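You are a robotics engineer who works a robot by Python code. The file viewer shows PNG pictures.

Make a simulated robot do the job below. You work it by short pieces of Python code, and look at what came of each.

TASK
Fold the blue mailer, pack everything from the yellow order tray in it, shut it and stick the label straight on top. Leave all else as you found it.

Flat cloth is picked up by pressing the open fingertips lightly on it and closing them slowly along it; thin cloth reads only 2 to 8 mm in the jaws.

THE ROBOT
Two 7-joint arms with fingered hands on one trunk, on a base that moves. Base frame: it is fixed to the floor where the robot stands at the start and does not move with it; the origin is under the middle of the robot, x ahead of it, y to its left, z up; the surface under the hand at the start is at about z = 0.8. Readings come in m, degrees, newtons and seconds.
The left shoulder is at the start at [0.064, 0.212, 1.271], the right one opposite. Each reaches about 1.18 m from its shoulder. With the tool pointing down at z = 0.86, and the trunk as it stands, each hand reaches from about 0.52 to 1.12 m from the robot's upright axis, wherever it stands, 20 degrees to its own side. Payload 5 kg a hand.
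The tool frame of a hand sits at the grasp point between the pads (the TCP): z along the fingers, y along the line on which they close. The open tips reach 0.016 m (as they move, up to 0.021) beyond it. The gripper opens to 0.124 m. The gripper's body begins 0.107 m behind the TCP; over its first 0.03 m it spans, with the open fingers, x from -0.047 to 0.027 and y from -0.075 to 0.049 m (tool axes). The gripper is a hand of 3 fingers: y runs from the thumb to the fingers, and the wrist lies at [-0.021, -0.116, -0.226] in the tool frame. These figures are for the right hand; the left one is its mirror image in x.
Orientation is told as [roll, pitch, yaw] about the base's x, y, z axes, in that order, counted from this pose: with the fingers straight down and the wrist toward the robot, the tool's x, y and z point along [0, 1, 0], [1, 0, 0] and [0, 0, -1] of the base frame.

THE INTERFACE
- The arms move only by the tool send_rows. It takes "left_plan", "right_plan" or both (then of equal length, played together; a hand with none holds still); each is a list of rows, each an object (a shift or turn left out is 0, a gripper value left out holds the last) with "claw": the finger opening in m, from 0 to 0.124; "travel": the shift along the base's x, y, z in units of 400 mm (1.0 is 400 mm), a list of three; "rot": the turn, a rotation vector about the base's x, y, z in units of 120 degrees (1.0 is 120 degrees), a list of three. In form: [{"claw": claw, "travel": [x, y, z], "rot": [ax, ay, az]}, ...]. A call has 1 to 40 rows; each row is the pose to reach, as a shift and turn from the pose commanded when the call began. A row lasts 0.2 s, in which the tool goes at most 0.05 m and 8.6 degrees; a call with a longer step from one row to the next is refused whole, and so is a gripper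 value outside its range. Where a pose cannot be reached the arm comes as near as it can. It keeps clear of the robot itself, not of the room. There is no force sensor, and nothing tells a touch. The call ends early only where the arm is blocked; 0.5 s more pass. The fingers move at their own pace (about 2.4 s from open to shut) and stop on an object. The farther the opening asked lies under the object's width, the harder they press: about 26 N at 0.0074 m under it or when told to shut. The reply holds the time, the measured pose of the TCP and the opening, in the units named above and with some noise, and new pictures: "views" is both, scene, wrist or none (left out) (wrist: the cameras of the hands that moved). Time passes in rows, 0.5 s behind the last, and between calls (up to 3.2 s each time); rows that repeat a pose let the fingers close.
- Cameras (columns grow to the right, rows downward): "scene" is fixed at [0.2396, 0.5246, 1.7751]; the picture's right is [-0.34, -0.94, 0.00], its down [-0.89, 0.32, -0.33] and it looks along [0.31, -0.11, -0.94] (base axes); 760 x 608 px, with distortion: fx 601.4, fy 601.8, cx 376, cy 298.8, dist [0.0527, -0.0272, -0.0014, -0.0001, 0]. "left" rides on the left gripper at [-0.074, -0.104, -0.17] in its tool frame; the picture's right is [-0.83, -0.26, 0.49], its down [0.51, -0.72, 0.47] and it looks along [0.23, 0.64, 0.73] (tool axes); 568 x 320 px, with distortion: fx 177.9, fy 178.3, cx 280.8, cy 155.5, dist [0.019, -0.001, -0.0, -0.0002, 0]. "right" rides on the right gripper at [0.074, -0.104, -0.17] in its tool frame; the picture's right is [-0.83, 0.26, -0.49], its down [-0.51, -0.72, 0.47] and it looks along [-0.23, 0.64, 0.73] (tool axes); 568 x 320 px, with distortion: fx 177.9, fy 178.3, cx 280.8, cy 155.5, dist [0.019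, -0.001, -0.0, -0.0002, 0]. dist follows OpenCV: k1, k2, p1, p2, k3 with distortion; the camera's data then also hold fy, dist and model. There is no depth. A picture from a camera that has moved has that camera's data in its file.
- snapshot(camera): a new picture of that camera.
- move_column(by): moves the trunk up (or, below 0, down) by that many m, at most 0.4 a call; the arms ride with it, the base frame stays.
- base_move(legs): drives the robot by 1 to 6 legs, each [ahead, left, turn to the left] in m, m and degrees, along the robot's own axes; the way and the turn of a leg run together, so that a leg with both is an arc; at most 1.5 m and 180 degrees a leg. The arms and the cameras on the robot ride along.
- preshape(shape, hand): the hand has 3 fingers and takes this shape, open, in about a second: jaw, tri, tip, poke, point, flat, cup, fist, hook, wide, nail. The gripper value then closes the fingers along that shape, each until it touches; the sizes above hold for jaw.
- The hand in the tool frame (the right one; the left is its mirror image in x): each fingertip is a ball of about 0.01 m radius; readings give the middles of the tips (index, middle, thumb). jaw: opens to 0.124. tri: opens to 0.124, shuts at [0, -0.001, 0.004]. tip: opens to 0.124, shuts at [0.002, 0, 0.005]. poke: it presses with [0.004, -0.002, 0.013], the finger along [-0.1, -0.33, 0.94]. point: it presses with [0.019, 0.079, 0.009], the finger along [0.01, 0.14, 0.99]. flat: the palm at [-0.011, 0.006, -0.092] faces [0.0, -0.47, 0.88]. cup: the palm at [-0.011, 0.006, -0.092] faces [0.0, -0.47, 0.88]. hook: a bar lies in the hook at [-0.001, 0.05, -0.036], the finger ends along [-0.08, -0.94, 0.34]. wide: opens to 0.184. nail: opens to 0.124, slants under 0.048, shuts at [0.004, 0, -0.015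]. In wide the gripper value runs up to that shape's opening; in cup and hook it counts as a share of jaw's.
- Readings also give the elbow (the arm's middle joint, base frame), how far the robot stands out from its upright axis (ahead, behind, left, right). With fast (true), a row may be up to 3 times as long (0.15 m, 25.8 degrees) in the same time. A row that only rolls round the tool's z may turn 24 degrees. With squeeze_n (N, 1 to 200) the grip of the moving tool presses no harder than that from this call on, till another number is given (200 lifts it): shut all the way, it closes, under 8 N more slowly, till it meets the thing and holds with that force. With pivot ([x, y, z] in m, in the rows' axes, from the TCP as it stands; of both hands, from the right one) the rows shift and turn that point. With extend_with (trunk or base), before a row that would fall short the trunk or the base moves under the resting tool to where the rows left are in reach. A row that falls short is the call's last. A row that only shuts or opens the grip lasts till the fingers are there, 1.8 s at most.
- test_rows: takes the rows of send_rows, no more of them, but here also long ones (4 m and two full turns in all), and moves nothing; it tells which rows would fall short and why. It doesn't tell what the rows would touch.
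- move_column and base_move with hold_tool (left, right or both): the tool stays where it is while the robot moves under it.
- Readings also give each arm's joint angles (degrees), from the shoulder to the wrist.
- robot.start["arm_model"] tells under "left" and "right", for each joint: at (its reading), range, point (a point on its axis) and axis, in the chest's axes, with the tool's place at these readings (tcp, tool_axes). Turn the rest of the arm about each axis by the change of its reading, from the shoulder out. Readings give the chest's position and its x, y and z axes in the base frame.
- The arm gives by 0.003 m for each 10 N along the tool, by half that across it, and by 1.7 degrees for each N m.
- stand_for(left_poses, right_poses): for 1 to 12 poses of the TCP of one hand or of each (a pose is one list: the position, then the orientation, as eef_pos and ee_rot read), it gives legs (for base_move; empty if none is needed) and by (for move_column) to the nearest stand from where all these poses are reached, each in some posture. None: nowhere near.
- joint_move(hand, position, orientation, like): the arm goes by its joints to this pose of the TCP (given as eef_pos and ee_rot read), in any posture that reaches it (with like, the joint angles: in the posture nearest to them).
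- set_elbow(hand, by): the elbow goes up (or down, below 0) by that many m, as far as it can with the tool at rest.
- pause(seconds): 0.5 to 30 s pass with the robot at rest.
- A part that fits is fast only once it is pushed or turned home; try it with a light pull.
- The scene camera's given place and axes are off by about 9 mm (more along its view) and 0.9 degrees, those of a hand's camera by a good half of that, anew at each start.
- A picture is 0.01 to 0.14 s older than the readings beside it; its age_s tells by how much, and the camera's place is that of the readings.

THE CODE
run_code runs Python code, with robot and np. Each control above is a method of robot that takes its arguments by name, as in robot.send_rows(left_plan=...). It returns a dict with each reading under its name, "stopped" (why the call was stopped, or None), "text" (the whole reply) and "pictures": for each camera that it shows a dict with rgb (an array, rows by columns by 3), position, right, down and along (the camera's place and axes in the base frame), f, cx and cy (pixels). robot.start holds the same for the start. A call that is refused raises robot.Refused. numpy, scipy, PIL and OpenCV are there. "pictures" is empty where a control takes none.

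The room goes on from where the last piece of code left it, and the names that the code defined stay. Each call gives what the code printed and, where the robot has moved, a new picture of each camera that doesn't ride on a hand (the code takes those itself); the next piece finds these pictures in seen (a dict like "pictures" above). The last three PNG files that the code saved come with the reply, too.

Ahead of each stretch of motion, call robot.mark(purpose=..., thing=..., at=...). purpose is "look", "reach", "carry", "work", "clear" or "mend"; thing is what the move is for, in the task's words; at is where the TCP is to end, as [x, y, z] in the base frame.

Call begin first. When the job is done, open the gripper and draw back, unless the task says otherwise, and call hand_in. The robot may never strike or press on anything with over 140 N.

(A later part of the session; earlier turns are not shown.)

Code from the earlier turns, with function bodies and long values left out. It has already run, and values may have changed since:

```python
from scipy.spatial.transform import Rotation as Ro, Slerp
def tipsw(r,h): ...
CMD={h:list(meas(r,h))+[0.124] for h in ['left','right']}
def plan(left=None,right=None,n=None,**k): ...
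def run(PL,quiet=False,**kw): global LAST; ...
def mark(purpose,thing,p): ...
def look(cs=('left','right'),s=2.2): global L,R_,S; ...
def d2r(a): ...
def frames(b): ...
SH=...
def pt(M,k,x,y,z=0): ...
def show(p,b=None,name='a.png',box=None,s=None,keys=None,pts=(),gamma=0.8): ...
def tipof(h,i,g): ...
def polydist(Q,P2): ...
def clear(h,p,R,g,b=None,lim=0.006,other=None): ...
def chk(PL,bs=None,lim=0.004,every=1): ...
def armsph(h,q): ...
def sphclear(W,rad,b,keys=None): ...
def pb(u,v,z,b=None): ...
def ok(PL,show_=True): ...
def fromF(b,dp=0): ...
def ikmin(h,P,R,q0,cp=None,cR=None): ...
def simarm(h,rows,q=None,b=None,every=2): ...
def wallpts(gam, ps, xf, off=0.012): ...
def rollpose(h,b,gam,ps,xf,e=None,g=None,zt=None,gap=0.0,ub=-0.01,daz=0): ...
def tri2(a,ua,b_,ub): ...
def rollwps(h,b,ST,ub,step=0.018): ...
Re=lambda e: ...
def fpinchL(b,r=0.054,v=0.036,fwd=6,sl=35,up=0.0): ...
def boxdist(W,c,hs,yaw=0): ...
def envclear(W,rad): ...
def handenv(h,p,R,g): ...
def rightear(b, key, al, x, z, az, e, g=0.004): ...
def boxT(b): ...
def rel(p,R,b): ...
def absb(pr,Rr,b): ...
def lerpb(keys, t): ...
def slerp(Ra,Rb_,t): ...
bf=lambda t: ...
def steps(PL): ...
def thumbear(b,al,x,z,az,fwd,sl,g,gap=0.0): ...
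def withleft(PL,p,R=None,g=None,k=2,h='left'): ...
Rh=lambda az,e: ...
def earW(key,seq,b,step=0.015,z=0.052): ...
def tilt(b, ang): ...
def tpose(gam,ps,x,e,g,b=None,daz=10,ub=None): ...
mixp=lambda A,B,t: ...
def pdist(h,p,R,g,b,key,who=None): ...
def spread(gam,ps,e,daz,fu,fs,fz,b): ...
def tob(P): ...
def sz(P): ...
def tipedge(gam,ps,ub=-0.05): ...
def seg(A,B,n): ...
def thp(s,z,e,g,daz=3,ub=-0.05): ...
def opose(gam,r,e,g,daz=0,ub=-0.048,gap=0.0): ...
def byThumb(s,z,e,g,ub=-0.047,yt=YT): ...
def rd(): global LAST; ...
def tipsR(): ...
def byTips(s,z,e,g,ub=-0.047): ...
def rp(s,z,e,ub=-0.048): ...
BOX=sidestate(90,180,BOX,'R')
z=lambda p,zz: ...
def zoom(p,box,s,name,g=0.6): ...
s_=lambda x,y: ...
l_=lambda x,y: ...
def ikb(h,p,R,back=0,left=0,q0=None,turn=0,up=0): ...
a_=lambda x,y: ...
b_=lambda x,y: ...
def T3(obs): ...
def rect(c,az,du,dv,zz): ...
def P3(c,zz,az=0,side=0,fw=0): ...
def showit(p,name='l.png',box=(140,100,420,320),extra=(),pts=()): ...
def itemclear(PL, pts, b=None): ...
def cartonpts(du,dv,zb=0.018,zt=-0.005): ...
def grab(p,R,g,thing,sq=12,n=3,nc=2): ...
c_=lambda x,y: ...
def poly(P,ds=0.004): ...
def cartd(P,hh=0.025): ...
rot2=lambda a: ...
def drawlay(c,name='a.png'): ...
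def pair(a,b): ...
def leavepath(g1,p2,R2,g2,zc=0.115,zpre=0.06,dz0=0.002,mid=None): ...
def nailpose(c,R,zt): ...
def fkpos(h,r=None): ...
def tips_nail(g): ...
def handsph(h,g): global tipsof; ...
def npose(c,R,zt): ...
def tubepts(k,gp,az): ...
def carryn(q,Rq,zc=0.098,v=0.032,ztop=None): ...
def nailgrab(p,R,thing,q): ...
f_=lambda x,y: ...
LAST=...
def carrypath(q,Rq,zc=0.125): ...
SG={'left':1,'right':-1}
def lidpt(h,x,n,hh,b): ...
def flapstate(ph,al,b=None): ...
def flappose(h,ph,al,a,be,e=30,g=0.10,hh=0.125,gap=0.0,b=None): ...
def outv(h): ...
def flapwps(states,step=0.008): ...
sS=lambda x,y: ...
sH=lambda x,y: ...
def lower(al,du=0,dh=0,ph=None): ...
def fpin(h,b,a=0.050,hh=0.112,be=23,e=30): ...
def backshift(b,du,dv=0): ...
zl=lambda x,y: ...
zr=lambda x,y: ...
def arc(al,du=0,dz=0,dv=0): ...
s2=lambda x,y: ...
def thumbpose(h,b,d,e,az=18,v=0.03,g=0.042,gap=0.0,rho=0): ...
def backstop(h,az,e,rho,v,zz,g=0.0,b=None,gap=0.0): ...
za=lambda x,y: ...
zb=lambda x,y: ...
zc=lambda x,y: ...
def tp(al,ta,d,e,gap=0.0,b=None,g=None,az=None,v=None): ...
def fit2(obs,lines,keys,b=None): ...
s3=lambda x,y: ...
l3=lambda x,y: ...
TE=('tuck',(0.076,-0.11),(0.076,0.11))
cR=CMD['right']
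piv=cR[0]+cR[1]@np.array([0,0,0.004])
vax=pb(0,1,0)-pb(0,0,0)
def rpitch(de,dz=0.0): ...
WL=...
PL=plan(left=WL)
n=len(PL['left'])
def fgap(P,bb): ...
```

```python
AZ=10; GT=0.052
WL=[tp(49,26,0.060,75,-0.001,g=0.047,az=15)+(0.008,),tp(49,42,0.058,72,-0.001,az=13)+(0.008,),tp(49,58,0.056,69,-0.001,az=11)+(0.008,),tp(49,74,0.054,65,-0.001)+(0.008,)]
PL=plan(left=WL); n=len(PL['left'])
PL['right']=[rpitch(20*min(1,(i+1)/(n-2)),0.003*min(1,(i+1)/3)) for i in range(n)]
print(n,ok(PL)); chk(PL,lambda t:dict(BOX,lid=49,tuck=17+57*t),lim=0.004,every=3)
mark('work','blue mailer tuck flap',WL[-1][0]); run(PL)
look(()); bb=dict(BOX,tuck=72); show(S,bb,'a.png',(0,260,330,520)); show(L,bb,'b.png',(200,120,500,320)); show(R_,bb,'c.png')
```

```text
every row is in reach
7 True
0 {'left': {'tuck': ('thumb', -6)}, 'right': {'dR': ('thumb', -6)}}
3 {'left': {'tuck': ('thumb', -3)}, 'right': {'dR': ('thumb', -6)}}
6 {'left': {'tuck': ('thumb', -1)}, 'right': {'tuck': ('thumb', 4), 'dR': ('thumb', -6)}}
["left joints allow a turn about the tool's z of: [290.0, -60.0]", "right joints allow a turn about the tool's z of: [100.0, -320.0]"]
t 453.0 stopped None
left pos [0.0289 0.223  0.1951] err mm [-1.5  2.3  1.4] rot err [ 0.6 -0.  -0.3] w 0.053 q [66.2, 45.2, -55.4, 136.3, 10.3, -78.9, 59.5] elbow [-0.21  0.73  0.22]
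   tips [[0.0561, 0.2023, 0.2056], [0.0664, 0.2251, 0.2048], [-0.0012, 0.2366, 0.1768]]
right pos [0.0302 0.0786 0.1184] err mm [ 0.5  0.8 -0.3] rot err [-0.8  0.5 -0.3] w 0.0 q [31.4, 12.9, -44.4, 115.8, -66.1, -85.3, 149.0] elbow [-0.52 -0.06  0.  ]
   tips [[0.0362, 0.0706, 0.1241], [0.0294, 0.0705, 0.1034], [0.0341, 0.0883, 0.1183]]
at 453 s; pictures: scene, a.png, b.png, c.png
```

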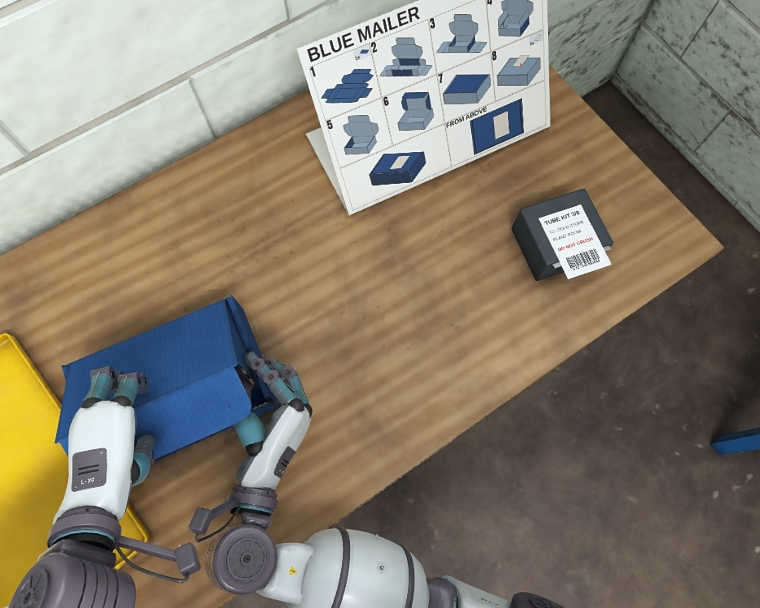

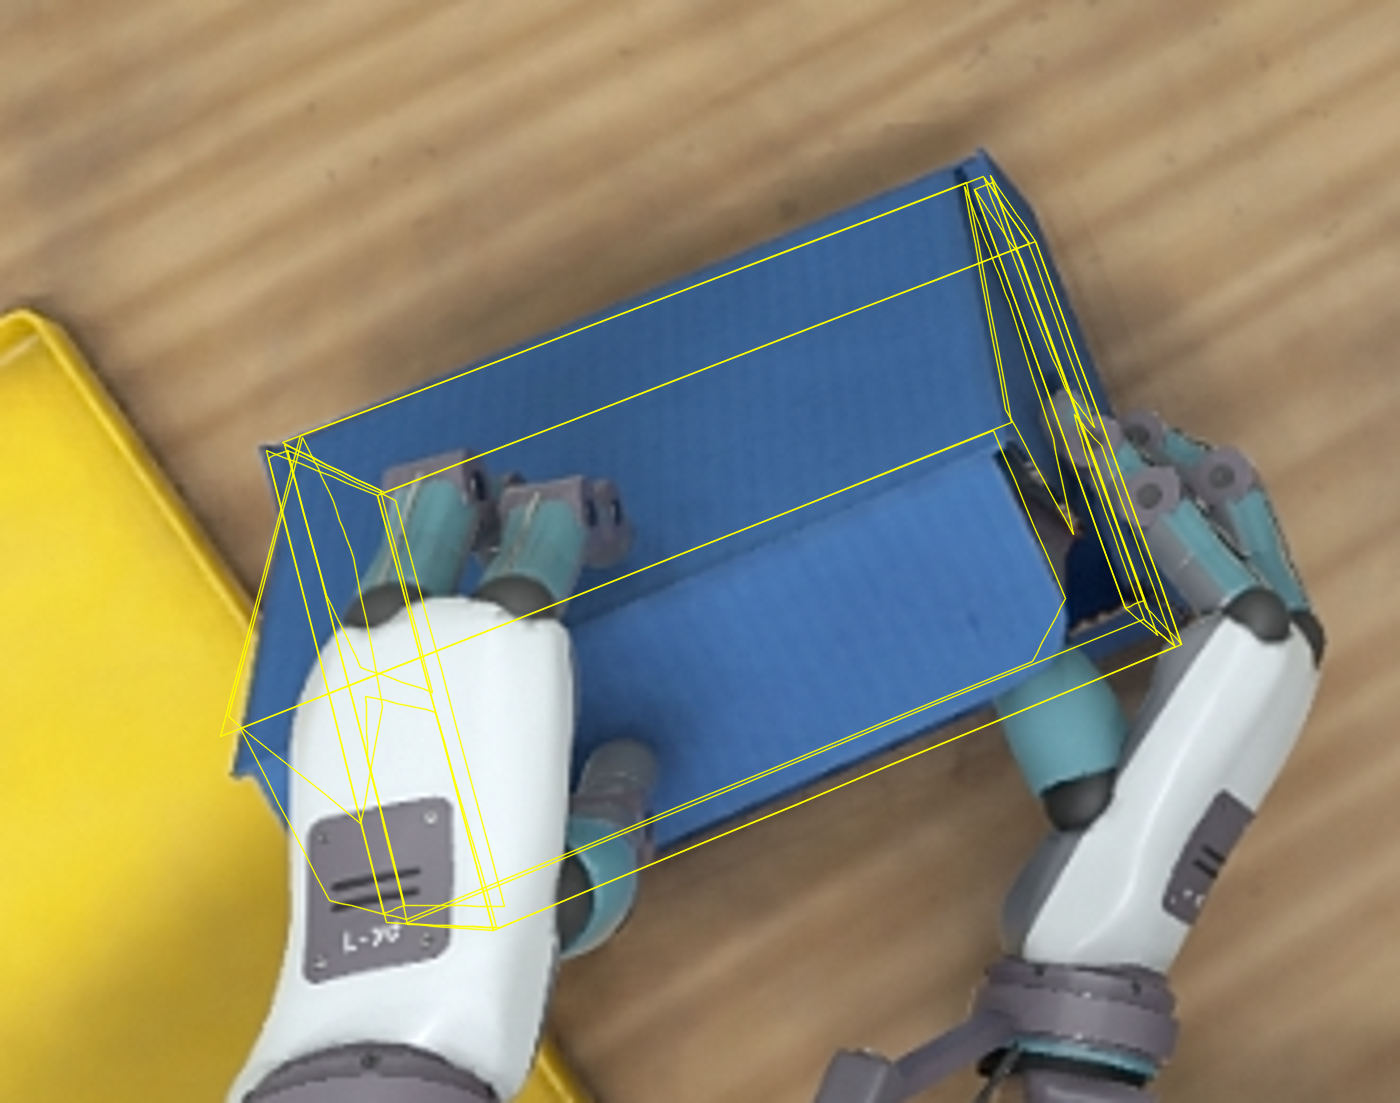

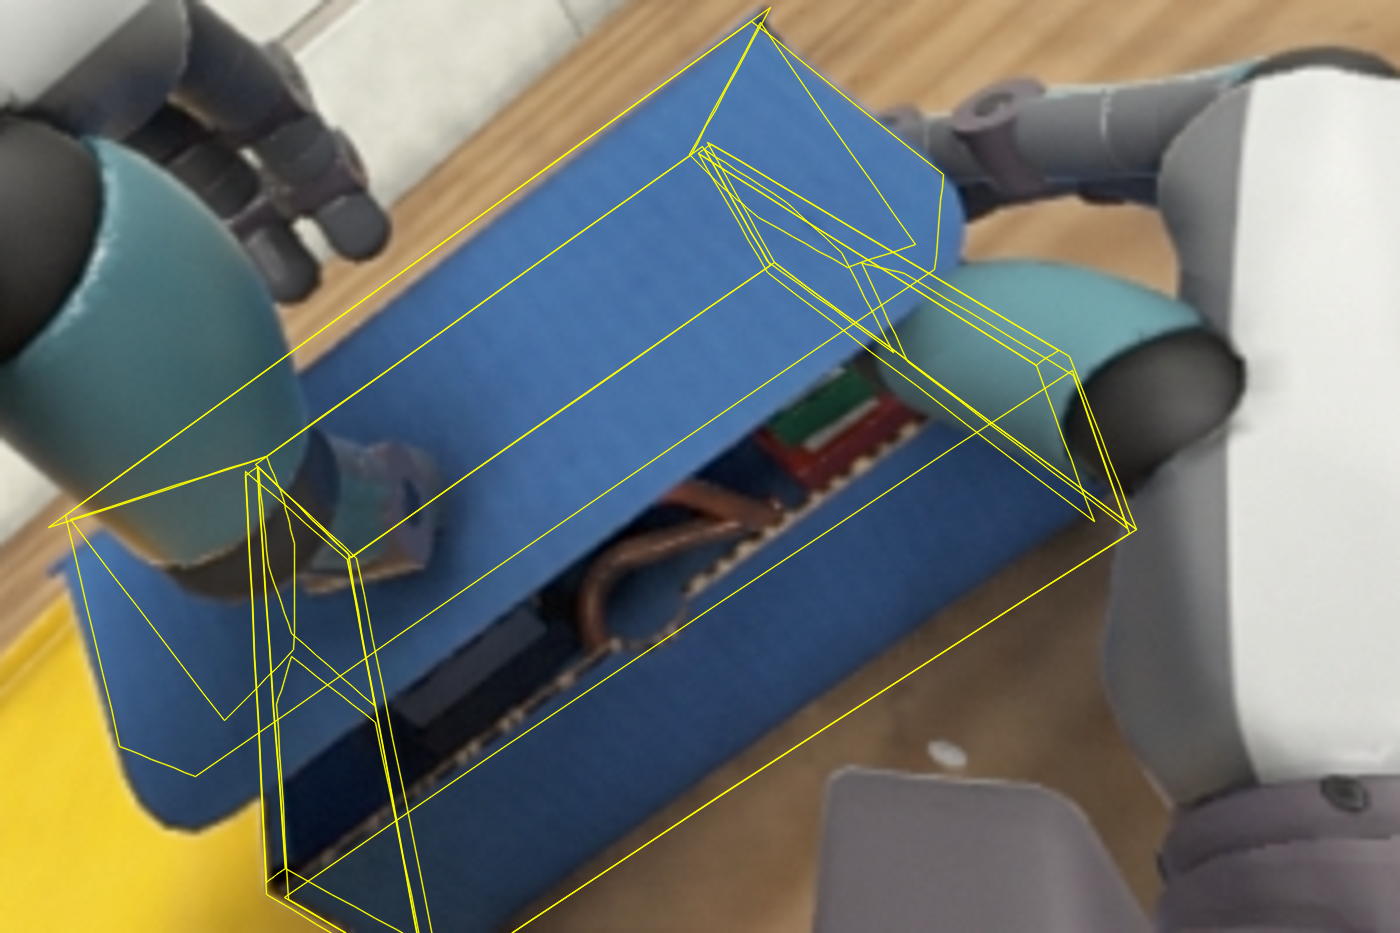

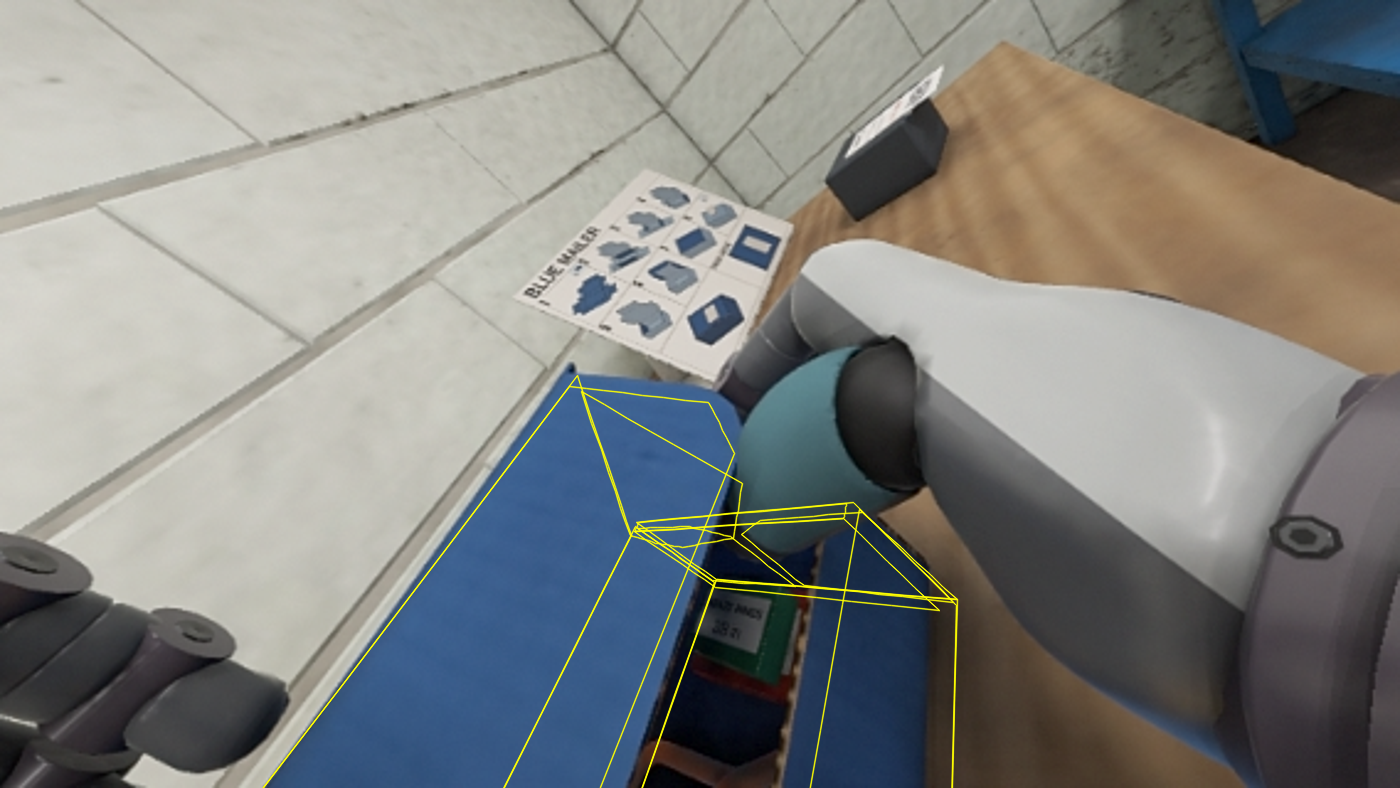

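```python
FT=('F',(0.08,-0.125),(0.08,0.125)); FB=('F',(0.0,-0.125),(0.0,0.125))
obs=[(S,('lid',0.171,-0.123),s3(1012,437)),(S,('lid',0.171,0.123),s3(231,775)),(L,('lid',0.171,-0.123),l3(760,10)),(L,('lid',0.171,0.123),l3(50,572)),(S,('oR',0.081,0.087),s3(983,150)),(S,('oL',0.081,-0.087),s3(260,447)),(S,('base',0.087,-0.132),s3(1035,212)),(L,('oL',0.081,0.087),l3(270,885)),(R_,('lid',0.171,-0.123),sH(572,366))]
lines=[(S,*TE,s3(1000,683)),(S,*TE,s3(680,828)),(L,*TE,l3(700,465)),(L,*TE,l3(300,775)),(R_,*TE,sH(690,620)),(R_,*TE,sH(640,750)),
(L,*FT,l3(880,450)),(L,*FT,l3(420,783)),(L,*FB,l3(1090,522)),(L,*FB,l3(520,920)),(R_,*FT,sH(815,560)),(R_,*FT,sH(780,770)),(R_,*FB,sH(928,600)),(R_,*FB,sH(922,770)),(S,*FT,s3(1120,610))]
b=fit2(obs,lines,['u','v','yaw','lid','tuck','z','pitch','roll'],dict(BOX,tuck=65,F=89))
M=frames(b); print([pt(M,'base',x,y).round(4) for x in(-0.087,0.087) for y in (-0.132,0.132)])
print(((tipsw(LAST,'right')-M['dR'][:3,3])@M['dR'][:3,:3]).round(4)); print(((tipsw(LAST,'left')-M['tuck'][:3,3])@M['tuck'][:3,:3]).round(4)); print(((tipsw(LAST,'left')-M['lid'][:3,3])@M['lid'][:3,:3]).round(4))
show(S,b,'a.png',(0,260,330,520)); show(L,b,'b.png',(200,120,500,320)); show(R_,b,'c.png')
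```

```text
{'u': 0.0885, 'v': 0.1889, 'yaw': -10.4, 'lid': 53.1, 'tuck': 69.5, 'z': 0.0099, 'pitch': 0.9, 'roll': -2.6} res [1.3 1.2 2.6 1.  1.4 0.6 1.  0.8 1.3 1.7 0.9 0.2 1.4 0.9 1.9 1.  0.4 2.8
 1.  0.6 0.4 1.  1.9 1.2]
[array([-0.0209,  0.0749,  0.0146]), array([0.0268, 0.3343, 0.0027]), array([0.1503, 0.0436, 0.0172]), array([0.1979, 0.303 , 0.0052])]
[[ 0.0479  0.1099 -0.0097]
 [ 0.0685  0.1029 -0.0105]
 [ 0.0554  0.1111  0.0074]]
[[-0.0202 -0.0016 -0.0016]
 [-0.0253  0.0228  0.0013]
 [ 0.0475  0.0231 -0.0123]]
[[ 0.1655 -0.0016 -0.0195]
 [ 0.1609  0.0228 -0.0233]
 [ 0.1991  0.0231  0.0402]]
at 453 s; pictures: a.png, b.png, c.png
```

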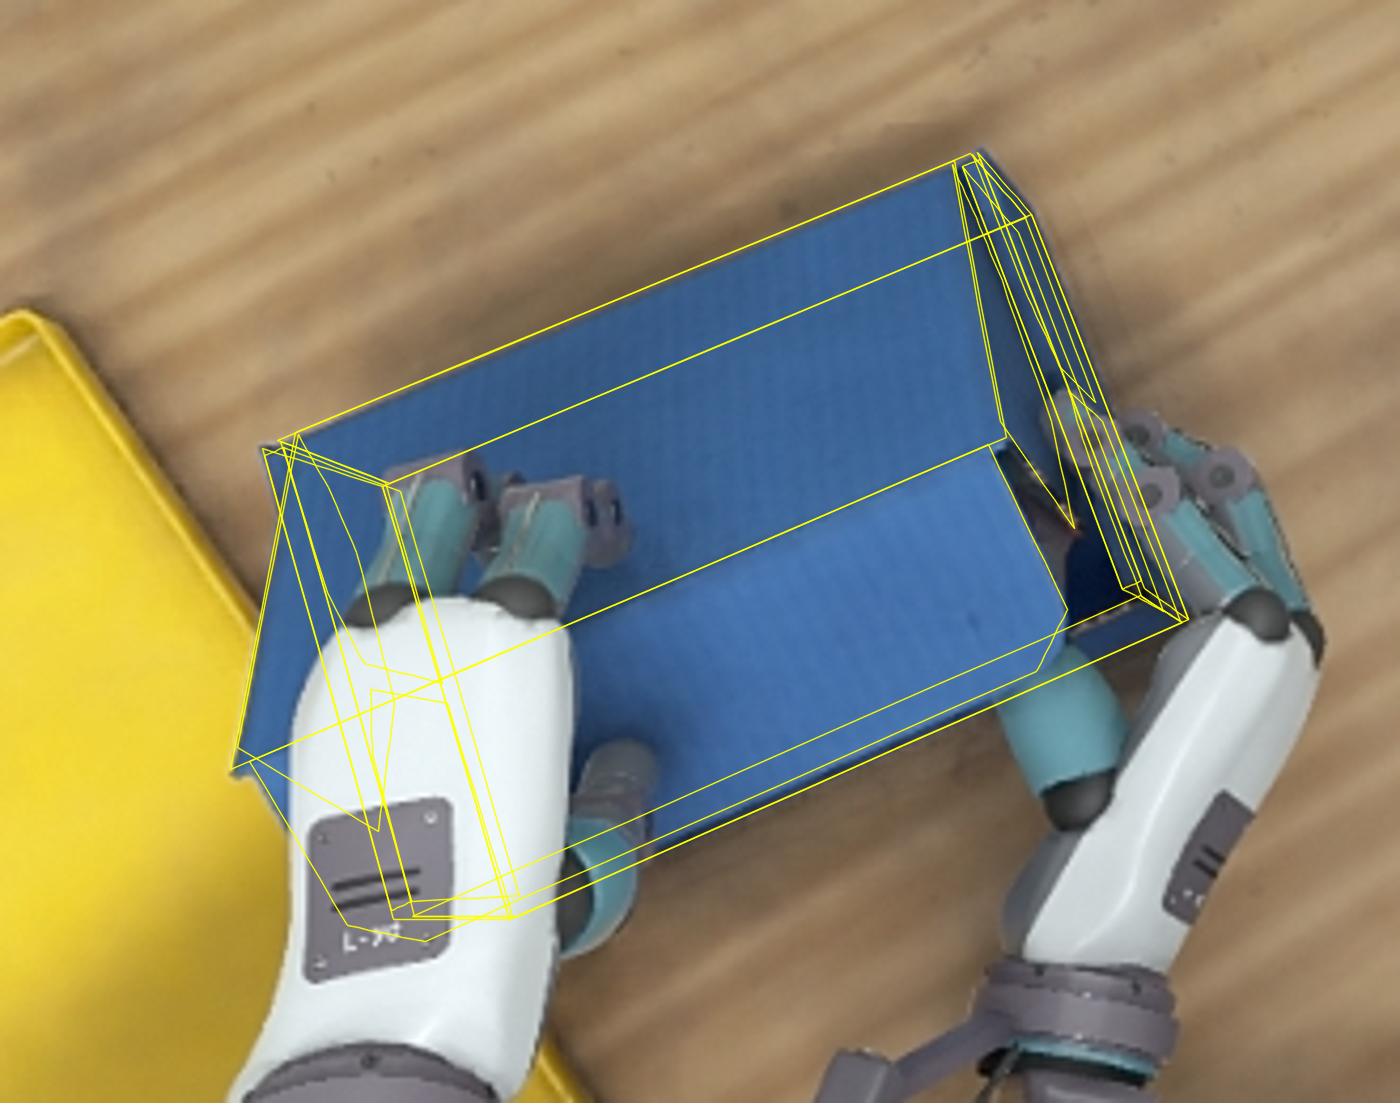

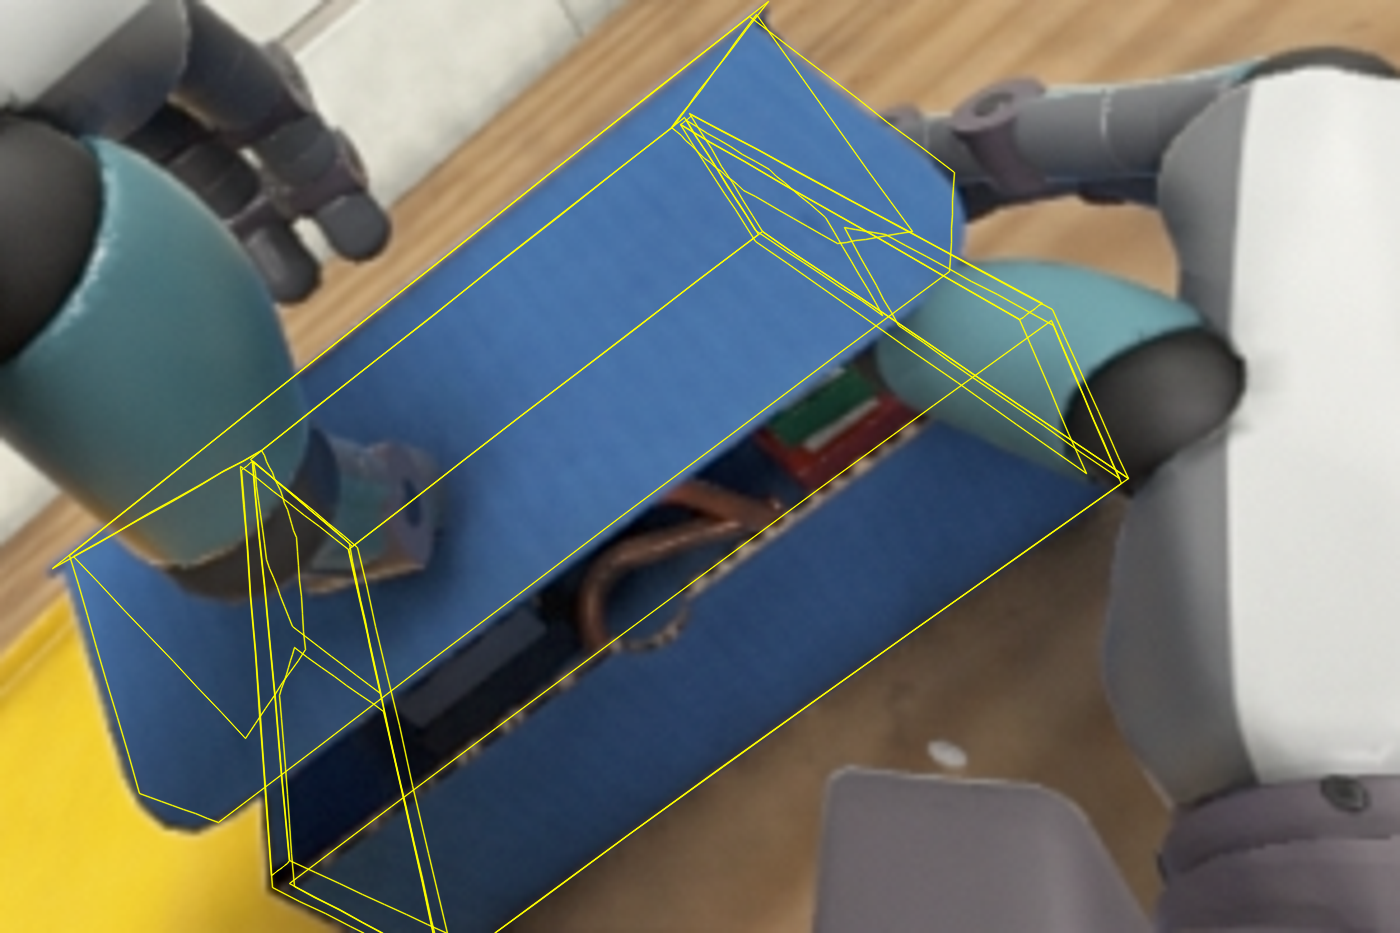

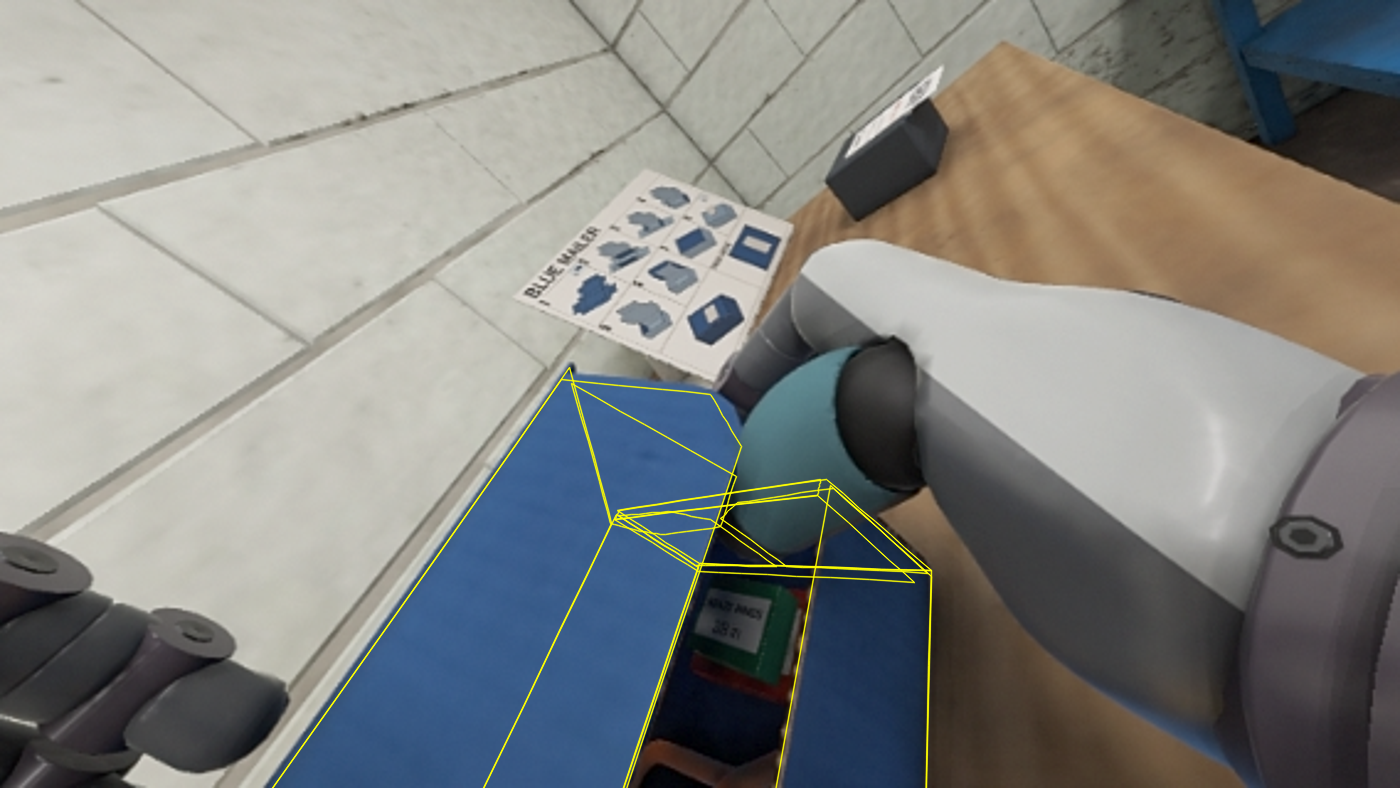

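```python
BT=dict(b); Mt=frames(BT)
# flat box: left bottom edge stays
BF=dict(BT,z=0.001,roll=0,pitch=0); Mf=frames(BF); sh=pt(Mt,'base',0,0.132)-pt(Mf,'base',0,0.132); BF['u']+=sh[0]; BF['v']+=sh[1]; BOX.update(BF); Mf=frames(BF)
tipR=(piv+[0,0,0.003]-Mt['dR'][:3,3])@Mt['dR'][:3,:3]; dP=pt(Mf,'dR',*tipR)-pt(Mt,'dR',*tipR); print(tipR,dP)
for de in [20,23,25]:
    P=rpitch(de,0.003); P=(P[0]+dP+[0,0,0.002],P[1],0.0); q,er,err,el=ikmin('right',P[0],P[1],LAST['right_joint angles']); A,ra=armsph('right',q)
    tm=next(ta for ta in range(30,130) if pdist('right',*P,dict(BF,tuck=ta),'tuck')[0]<0 or ta==129)
    print(de,'taumax',tm,q.round(0),'env',round(envclear(A,ra).min()*1000),handenv('right',*P),{k:v for k,v in clear('right',*P,BF,0.015).items() if k!='dR'})
RS=[]
for al,ta,d_,e_ in [(53,80,0.046,62),(53,106,0.044,60),(70,106,0.044,43)]:
    P=tp(al,ta,d_,e_); C2,r2,_=handsph('left',P[2]); RS.append((C2@P[1].T+P[0],r2))
res=[]; h='right'; qR=LAST['right_joint angles']
for g,v in [(0.0,0.01),(0.03,0.01)]:
 for az in [60,75,90,100]:
  for e in [20,30,40,50,60]:
    for rho in [-30,-60,-75,-90]:
        o=backstop(h,az,e,rho,v,0.055,g)
        if o is None: continue
        p,R,g,u=o
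        C,rad,nm=handsph(h,g); Wl=C@R.T+p; M=frames(BOX)
        D=np.min([polydist((Wl-M[k][:3,3])@M[k][:3,:3],SH[k])-rad-0.001 for k in ['B','lid']],axis=0)
        cont={n:tob(Wl[np.where(np.array(nm)==n,D,9).argmin()])[1:].round(3).tolist() for n in set(nm) if np.where(np.array(nm)==n,D,9).min()<0.004}
        if max(c[0] for c in cont.values())<-0.05 or any(n in cont for n in ['wrist','cam','palm','heel']) or Wl[:,2].min()<0.02: continue
        q,er,err,el=ikmin(h,p,R,qR)
        if er>0.001 or err>0.5: continue
        A,ra=armsph(h,q); Wa=np.r_[Wl,A]; rr=np.r_[rad,ra]
        dh=min((np.linalg.norm(Wa[:,None]-W2[None],axis=2)-rr[:,None]-r2[None]).min() for W2,r2 in RS)
        rot=np.degrees(Ro.from_matrix(R@CMD[h][1].T).magnitude())
        da=sphclear(np.r_[A,Wl[np.isin(nm,['wrist','cam'])]],np.r_[ra,rad[np.isin(nm,['wrist','cam'])]],dict(BOX,tuck=80)).min()
        if dh>0.02 and da>0.008: res.append((round(rot),g,az,e,rho,round(u,3),cont,round(dh*1000),round(da*1000),round(envclear(Wa,rr).min()*1000),q.round(0).tolist(),el.round(2).tolist()))
for r in sorted(res,key=lambda r:r[0]): print(r)
```

```text
[ 0.0549842   0.10945609 -0.00321995] [ 0.00078754 -0.00514281 -0.01392542]
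20 taumax 76 [ 31.  14. -44. 115. -66. -84. 151.] env 40 ('wrist', 67) {'tuck': ('thumb', 5), 'eFR': ('middle', 4), 'oR': ('middle', -2), 'sR': ('middle', -2), 'iR': ('middle', 2)}
23 taumax 82 [ 31.  14. -45. 114. -68. -83. 155.] env 33 ('wrist', 54) {'tuck': ('thumb', 10), 'eFR': ('middle', 4), 'oR': ('middle', -2), 'sR': ('middle', -2), 'iR': ('middle', 2)}
25 taumax 85 [ 31.  15. -45. 113. -70. -83. 157.] env 28 ('wrist', 46) {'F': ('thumb', 14), 'tuck': ('thumb', 13), 'eFR': ('middle', 4), 'oR': ('middle', -2), 'sR': ('middle', -2), 'iR': ('middle', 2)}
(87, 0.0, 90, 40, -90, 0.138, {'thumb': [-0.026, 0.088]}, 67, 16, 32, [61.0, 23.0, -41.0, 86.0, 50.0, -43.0, 51.0], [-0.32, -0.17, 0.13])
(87, 0.03, 90, 40, -90, 0.149, {'thumb': [-0.023, 0.085]}, 72, 21, 32, [61.0, 20.0, -38.0, 84.0, 50.0, -45.0, 47.0], [-0.32, -0.15, 0.12])
(90, 0.0, 90, 50, -90, 0.135, {'thumb': [-0.016, 0.089]}, 42, 18, 34, [64.0, 22.0, -44.0, 88.0, 42.0, -51.0, 55.0], [-0.31, -0.17, 0.14])
(90, 0.03, 90, 50, -90, 0.147, {'thumb': [-0.013, 0.085]}, 50, 25, 34, [64.0, 21.0, -42.0, 86.0, 42.0, -52.0, 53.0], [-0.3, -0.16, 0.14])
(94, 0.0, 90, 40, -75, 0.144, {'thumb': [-0.047, 0.092]}, 79, 24, 35, [55.0, 13.0, -24.0, 82.0, 59.0, -47.0, 15.0], [-0.34, -0.09, 0.08])
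(94, 0.0, 90, 60, -90, 0.133, {'thumb': [-0.007, 0.088]}, 24, 13, 36, [66.0, 20.0, -44.0, 89.0, 34.0, -61.0, 55.0], [-0.29, -0.15, 0.14])
(94, 0.03, 90, 40, -75, 0.154, {'thumb': [-0.05, 0.091]}, 82, 28, 38, [55.0, 11.0, -22.0, 80.0, 59.0, -48.0, 13.0], [-0.33, -0.08, 0.08])
(94, 0.03, 90, 60, -90, 0.146, {'thumb': [-0.004, 0.084]}, 32, 9, 36, [66.0, 19.0, -43.0, 87.0, 34.0, -61.0, 53.0], [-0.28, -0.14, 0.14])
(97, 0.0, 100, 40, -90, 0.131, {'thumb': [-0.032, 0.088]}, 87, 37, 32, [56.0, 9.0, -19.0, 81.0, 54.0, -60.0, 23.0], [-0.33, -0.07, 0.08])
(97, 0.03, 100, 40, -90, 0.142, {'thumb': [-0.03, 0.085]}, 93, 39, 32, [57.0, 8.0, -18.0, 79.0, 54.0, -61.0, 21.0], [-0.32, -0.06, 0.09])
(98, 0.0, 90, 50, -75, 0.137, {'thumb': [-0.027, 0.088]}, 52, 24, 36, [62.0, 22.0, -41.0, 85.0, 53.0, -44.0, 31.0], [-0.32, -0.16, 0.13])
(98, 0.03, 90, 50, -75, 0.148, {'thumb': [-0.03, 0.087]}, 57, 29, 39, [62.0, 19.0, -38.0, 83.0, 53.0, -46.0, 28.0], [-0.31, -0.15, 0.12])
(99, 0.0, 100, 50, -90, 0.13, {'thumb': [-0.017, 0.085]}, 61, 31, 34, [60.0, 14.0, -30.0, 84.0, 49.0, -60.0, 31.0], [-0.31, -0.11, 0.11])
(99, 0.03, 100, 50, -90, 0.142, {'thumb': [-0.02, 0.085]}, 68, 28, 34, [60.0, 13.0, -28.0, 82.0, 48.0, -60.0, 29.0], [-0.3, -0.1, 0.11])
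(102, 0.0, 90, 60, -75, 0.134, {'thumb': [-0.017, 0.089]}, 26, 30, 38, [66.0, 22.0, -46.0, 87.0, 45.0, -51.0, 37.0], [-0.29, -0.17, 0.15])
(102, 0.0, 100, 60, -90, 0.13, {'thumb': [-0.012, 0.088]}, 35, 17, 36, [64.0, 17.0, -37.0, 86.0, 42.0, -63.0, 36.0], [-0.29, -0.13, 0.13])
(102, 0.03, 90, 60, -75, 0.146, {'thumb': [-0.017, 0.083]}, 33, 28, 40, [66.0, 21.0, -44.0, 85.0, 45.0, -52.0, 34.0], [-0.29, -0.16, 0.15])
(102, 0.03, 100, 60, -90, 0.143, {'thumb': [-0.012, 0.084]}, 46, 15, 36, [64.0, 15.0, -36.0, 83.0, 42.0, -63.0, 34.0], [-0.28, -0.12, 0.13])
(107, 0.0, 90, 50, -60, 0.138, {'thumb': [-0.048, 0.094]}, 74, 25, 39, [56.0, 10.0, -21.0, 81.0, 60.0, -54.0, -4.0], [-0.33, -0.08, 0.08])
(107, 0.0, 100, 50, -75, 0.13, {'thumb': [-0.033, 0.088]}, 74, 37, 36, [57.0, 9.0, -20.0, 80.0, 56.0, -61.0, 5.0], [-0.31, -0.07, 0.09])
(107, 0.03, 100, 50, -75, 0.141, {'thumb': [-0.033, 0.082]}, 79, 34, 39, [58.0, 8.0, -19.0, 78.0, 55.0, -62.0, 3.0], [-0.31, -0.06, 0.09])
(111, 0.0, 100, 60, -75, 0.129, {'thumb': [-0.019, 0.084]}, 47, 26, 38, [61.0, 14.0, -31.0, 83.0, 51.0, -61.0, 13.0], [-0.3, -0.11, 0.12])
(111, 0.03, 100, 60, -75, 0.141, {'thumb': [-0.025, 0.083]}, 53, 25, 40, [62.0, 13.0, -29.0, 81.0, 50.0, -61.0, 11.0], [-0.29, -0.1, 0.12])
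(112, 0.0, 90, 60, -60, 0.133, {'thumb': [-0.025, 0.085]}, 47, 36, 40, [61.0, 17.0, -34.0, 84.0, 54.0, -53.0, 7.0], [-0.31, -0.13, 0.12])
(112, 0.03, 90, 60, -60, 0.144, {'thumb': [-0.031, 0.083]}, 50, 32, 39, [62.0, 15.0, -32.0, 82.0, 54.0, -54.0, 5.0], [-0.3, -0.12, 0.12])
(115, 0.0, 100, 50, -60, 0.128, {'thumb': [-0.044, 0.086]}, 97, 32, 39, [56.0, 2.0, -9.0, 76.0, 60.0, -69.0, -20.0], [-0.31, -0.02, 0.08])
(115, 0.03, 100, 50, -60, 0.137, {'thumb': [-0.05, 0.084]}, 100, 30, 37, [58.0, 1.0, -8.0, 74.0, 60.0, -69.0, -21.0], [-0.3, -0.01, 0.09])
(120, 0.0, 100, 60, -60, 0.127, {'thumb': [-0.03, 0.085]}, 71, 28, 40, [59.0, 8.0, -19.0, 79.0, 56.0, -66.0, -13.0], [-0.3, -0.06, 0.1])
(120, 0.03, 100, 60, -60, 0.136, {'thumb': [-0.037, 0.083]}, 74, 26, 39, [60.0, 7.0, -18.0, 77.0, 56.0, -67.0, -14.0], [-0.29, -0.05, 0.1])
(132, 0.0, 90, 60, -30, 0.123, {'thumb': [-0.045, 0.087]}, 105, 12, 40, [83.0, 30.0, -71.0, 75.0, -67.0, 34.0, 139.0], [-0.25, -0.23, 0.25])
(140, 0.0, 100, 60, -30, 0.114, {'thumb': [-0.043, 0.082]}, 113, 30, 40, [82.0, 27.0, -66.0, 69.0, -62.0, 46.0, 127.0], [-0.24, -0.21, 0.24])
at 453 s; pictures: none, as the robot has not moved
```

```python
VT=0.021
P=rpitch(23,0.003); PR=(P[0]+dP+[0,0,0.001],P[1],0.0)
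PLe=tp(53,81,0.046,61,-0.001); print(fgap(PLe,dict(BOX,tuck=81)),PLe[0]-CMD['left'][0])
PL=plan(left=[PLe+(0.005,)],right=[PR+(0.005,)]); print(len(PL['left']),ok(PL))
mark('work','blue mailer tuck flap',PLe[0]); run(PL)
look(()); bb=dict(BOX,tuck=80); show(S,bb,'a.png',(0,260,330,520)); show(L,bb,'b.png',(200,120,500,320)); show(R_,bb,'c.png')
```

```text
0.010186552818639828 [ 0.00320303 -0.00587673 -0.01105137]
every row is in reach
3 True
["left joints allow a turn about the tool's z of: [300.0, -60.0]", "right joints allow a turn about the tool's z of: [100.0, -350.0]"]
t 454.1 stopped None
left pos [0.0313 0.2154 0.1847] err mm [-2.4  0.6  2. ] rot err [ 0.2  0.2 -0.1] w 0.0527 q [63.1, 44.5, -56.5, 136.0, 2.3, -76.7, 61.7] elbow [-0.23  0.73  0.2 ]
   tips [[0.0581, 0.1956, 0.1975], [0.068, 0.2186, 0.1966], [0.0014, 0.2254, 0.1628]]
right pos [0.0303 0.0723 0.1063] err mm [-0.1 -0.4  0.7] rot err [-0.3  0.7 -0.4] w 0.0 q [30.7, 13.8, -44.6, 113.9, -68.4, -83.5, 153.8] elbow [-0.52 -0.06  0.  ]
   tips [[0.036, 0.0643, 0.1123], [0.0308, 0.0643, 0.0921], [0.0349, 0.0824, 0.1072]]
at 454 s; pictures: scene, a.png, b.png, c.png
```

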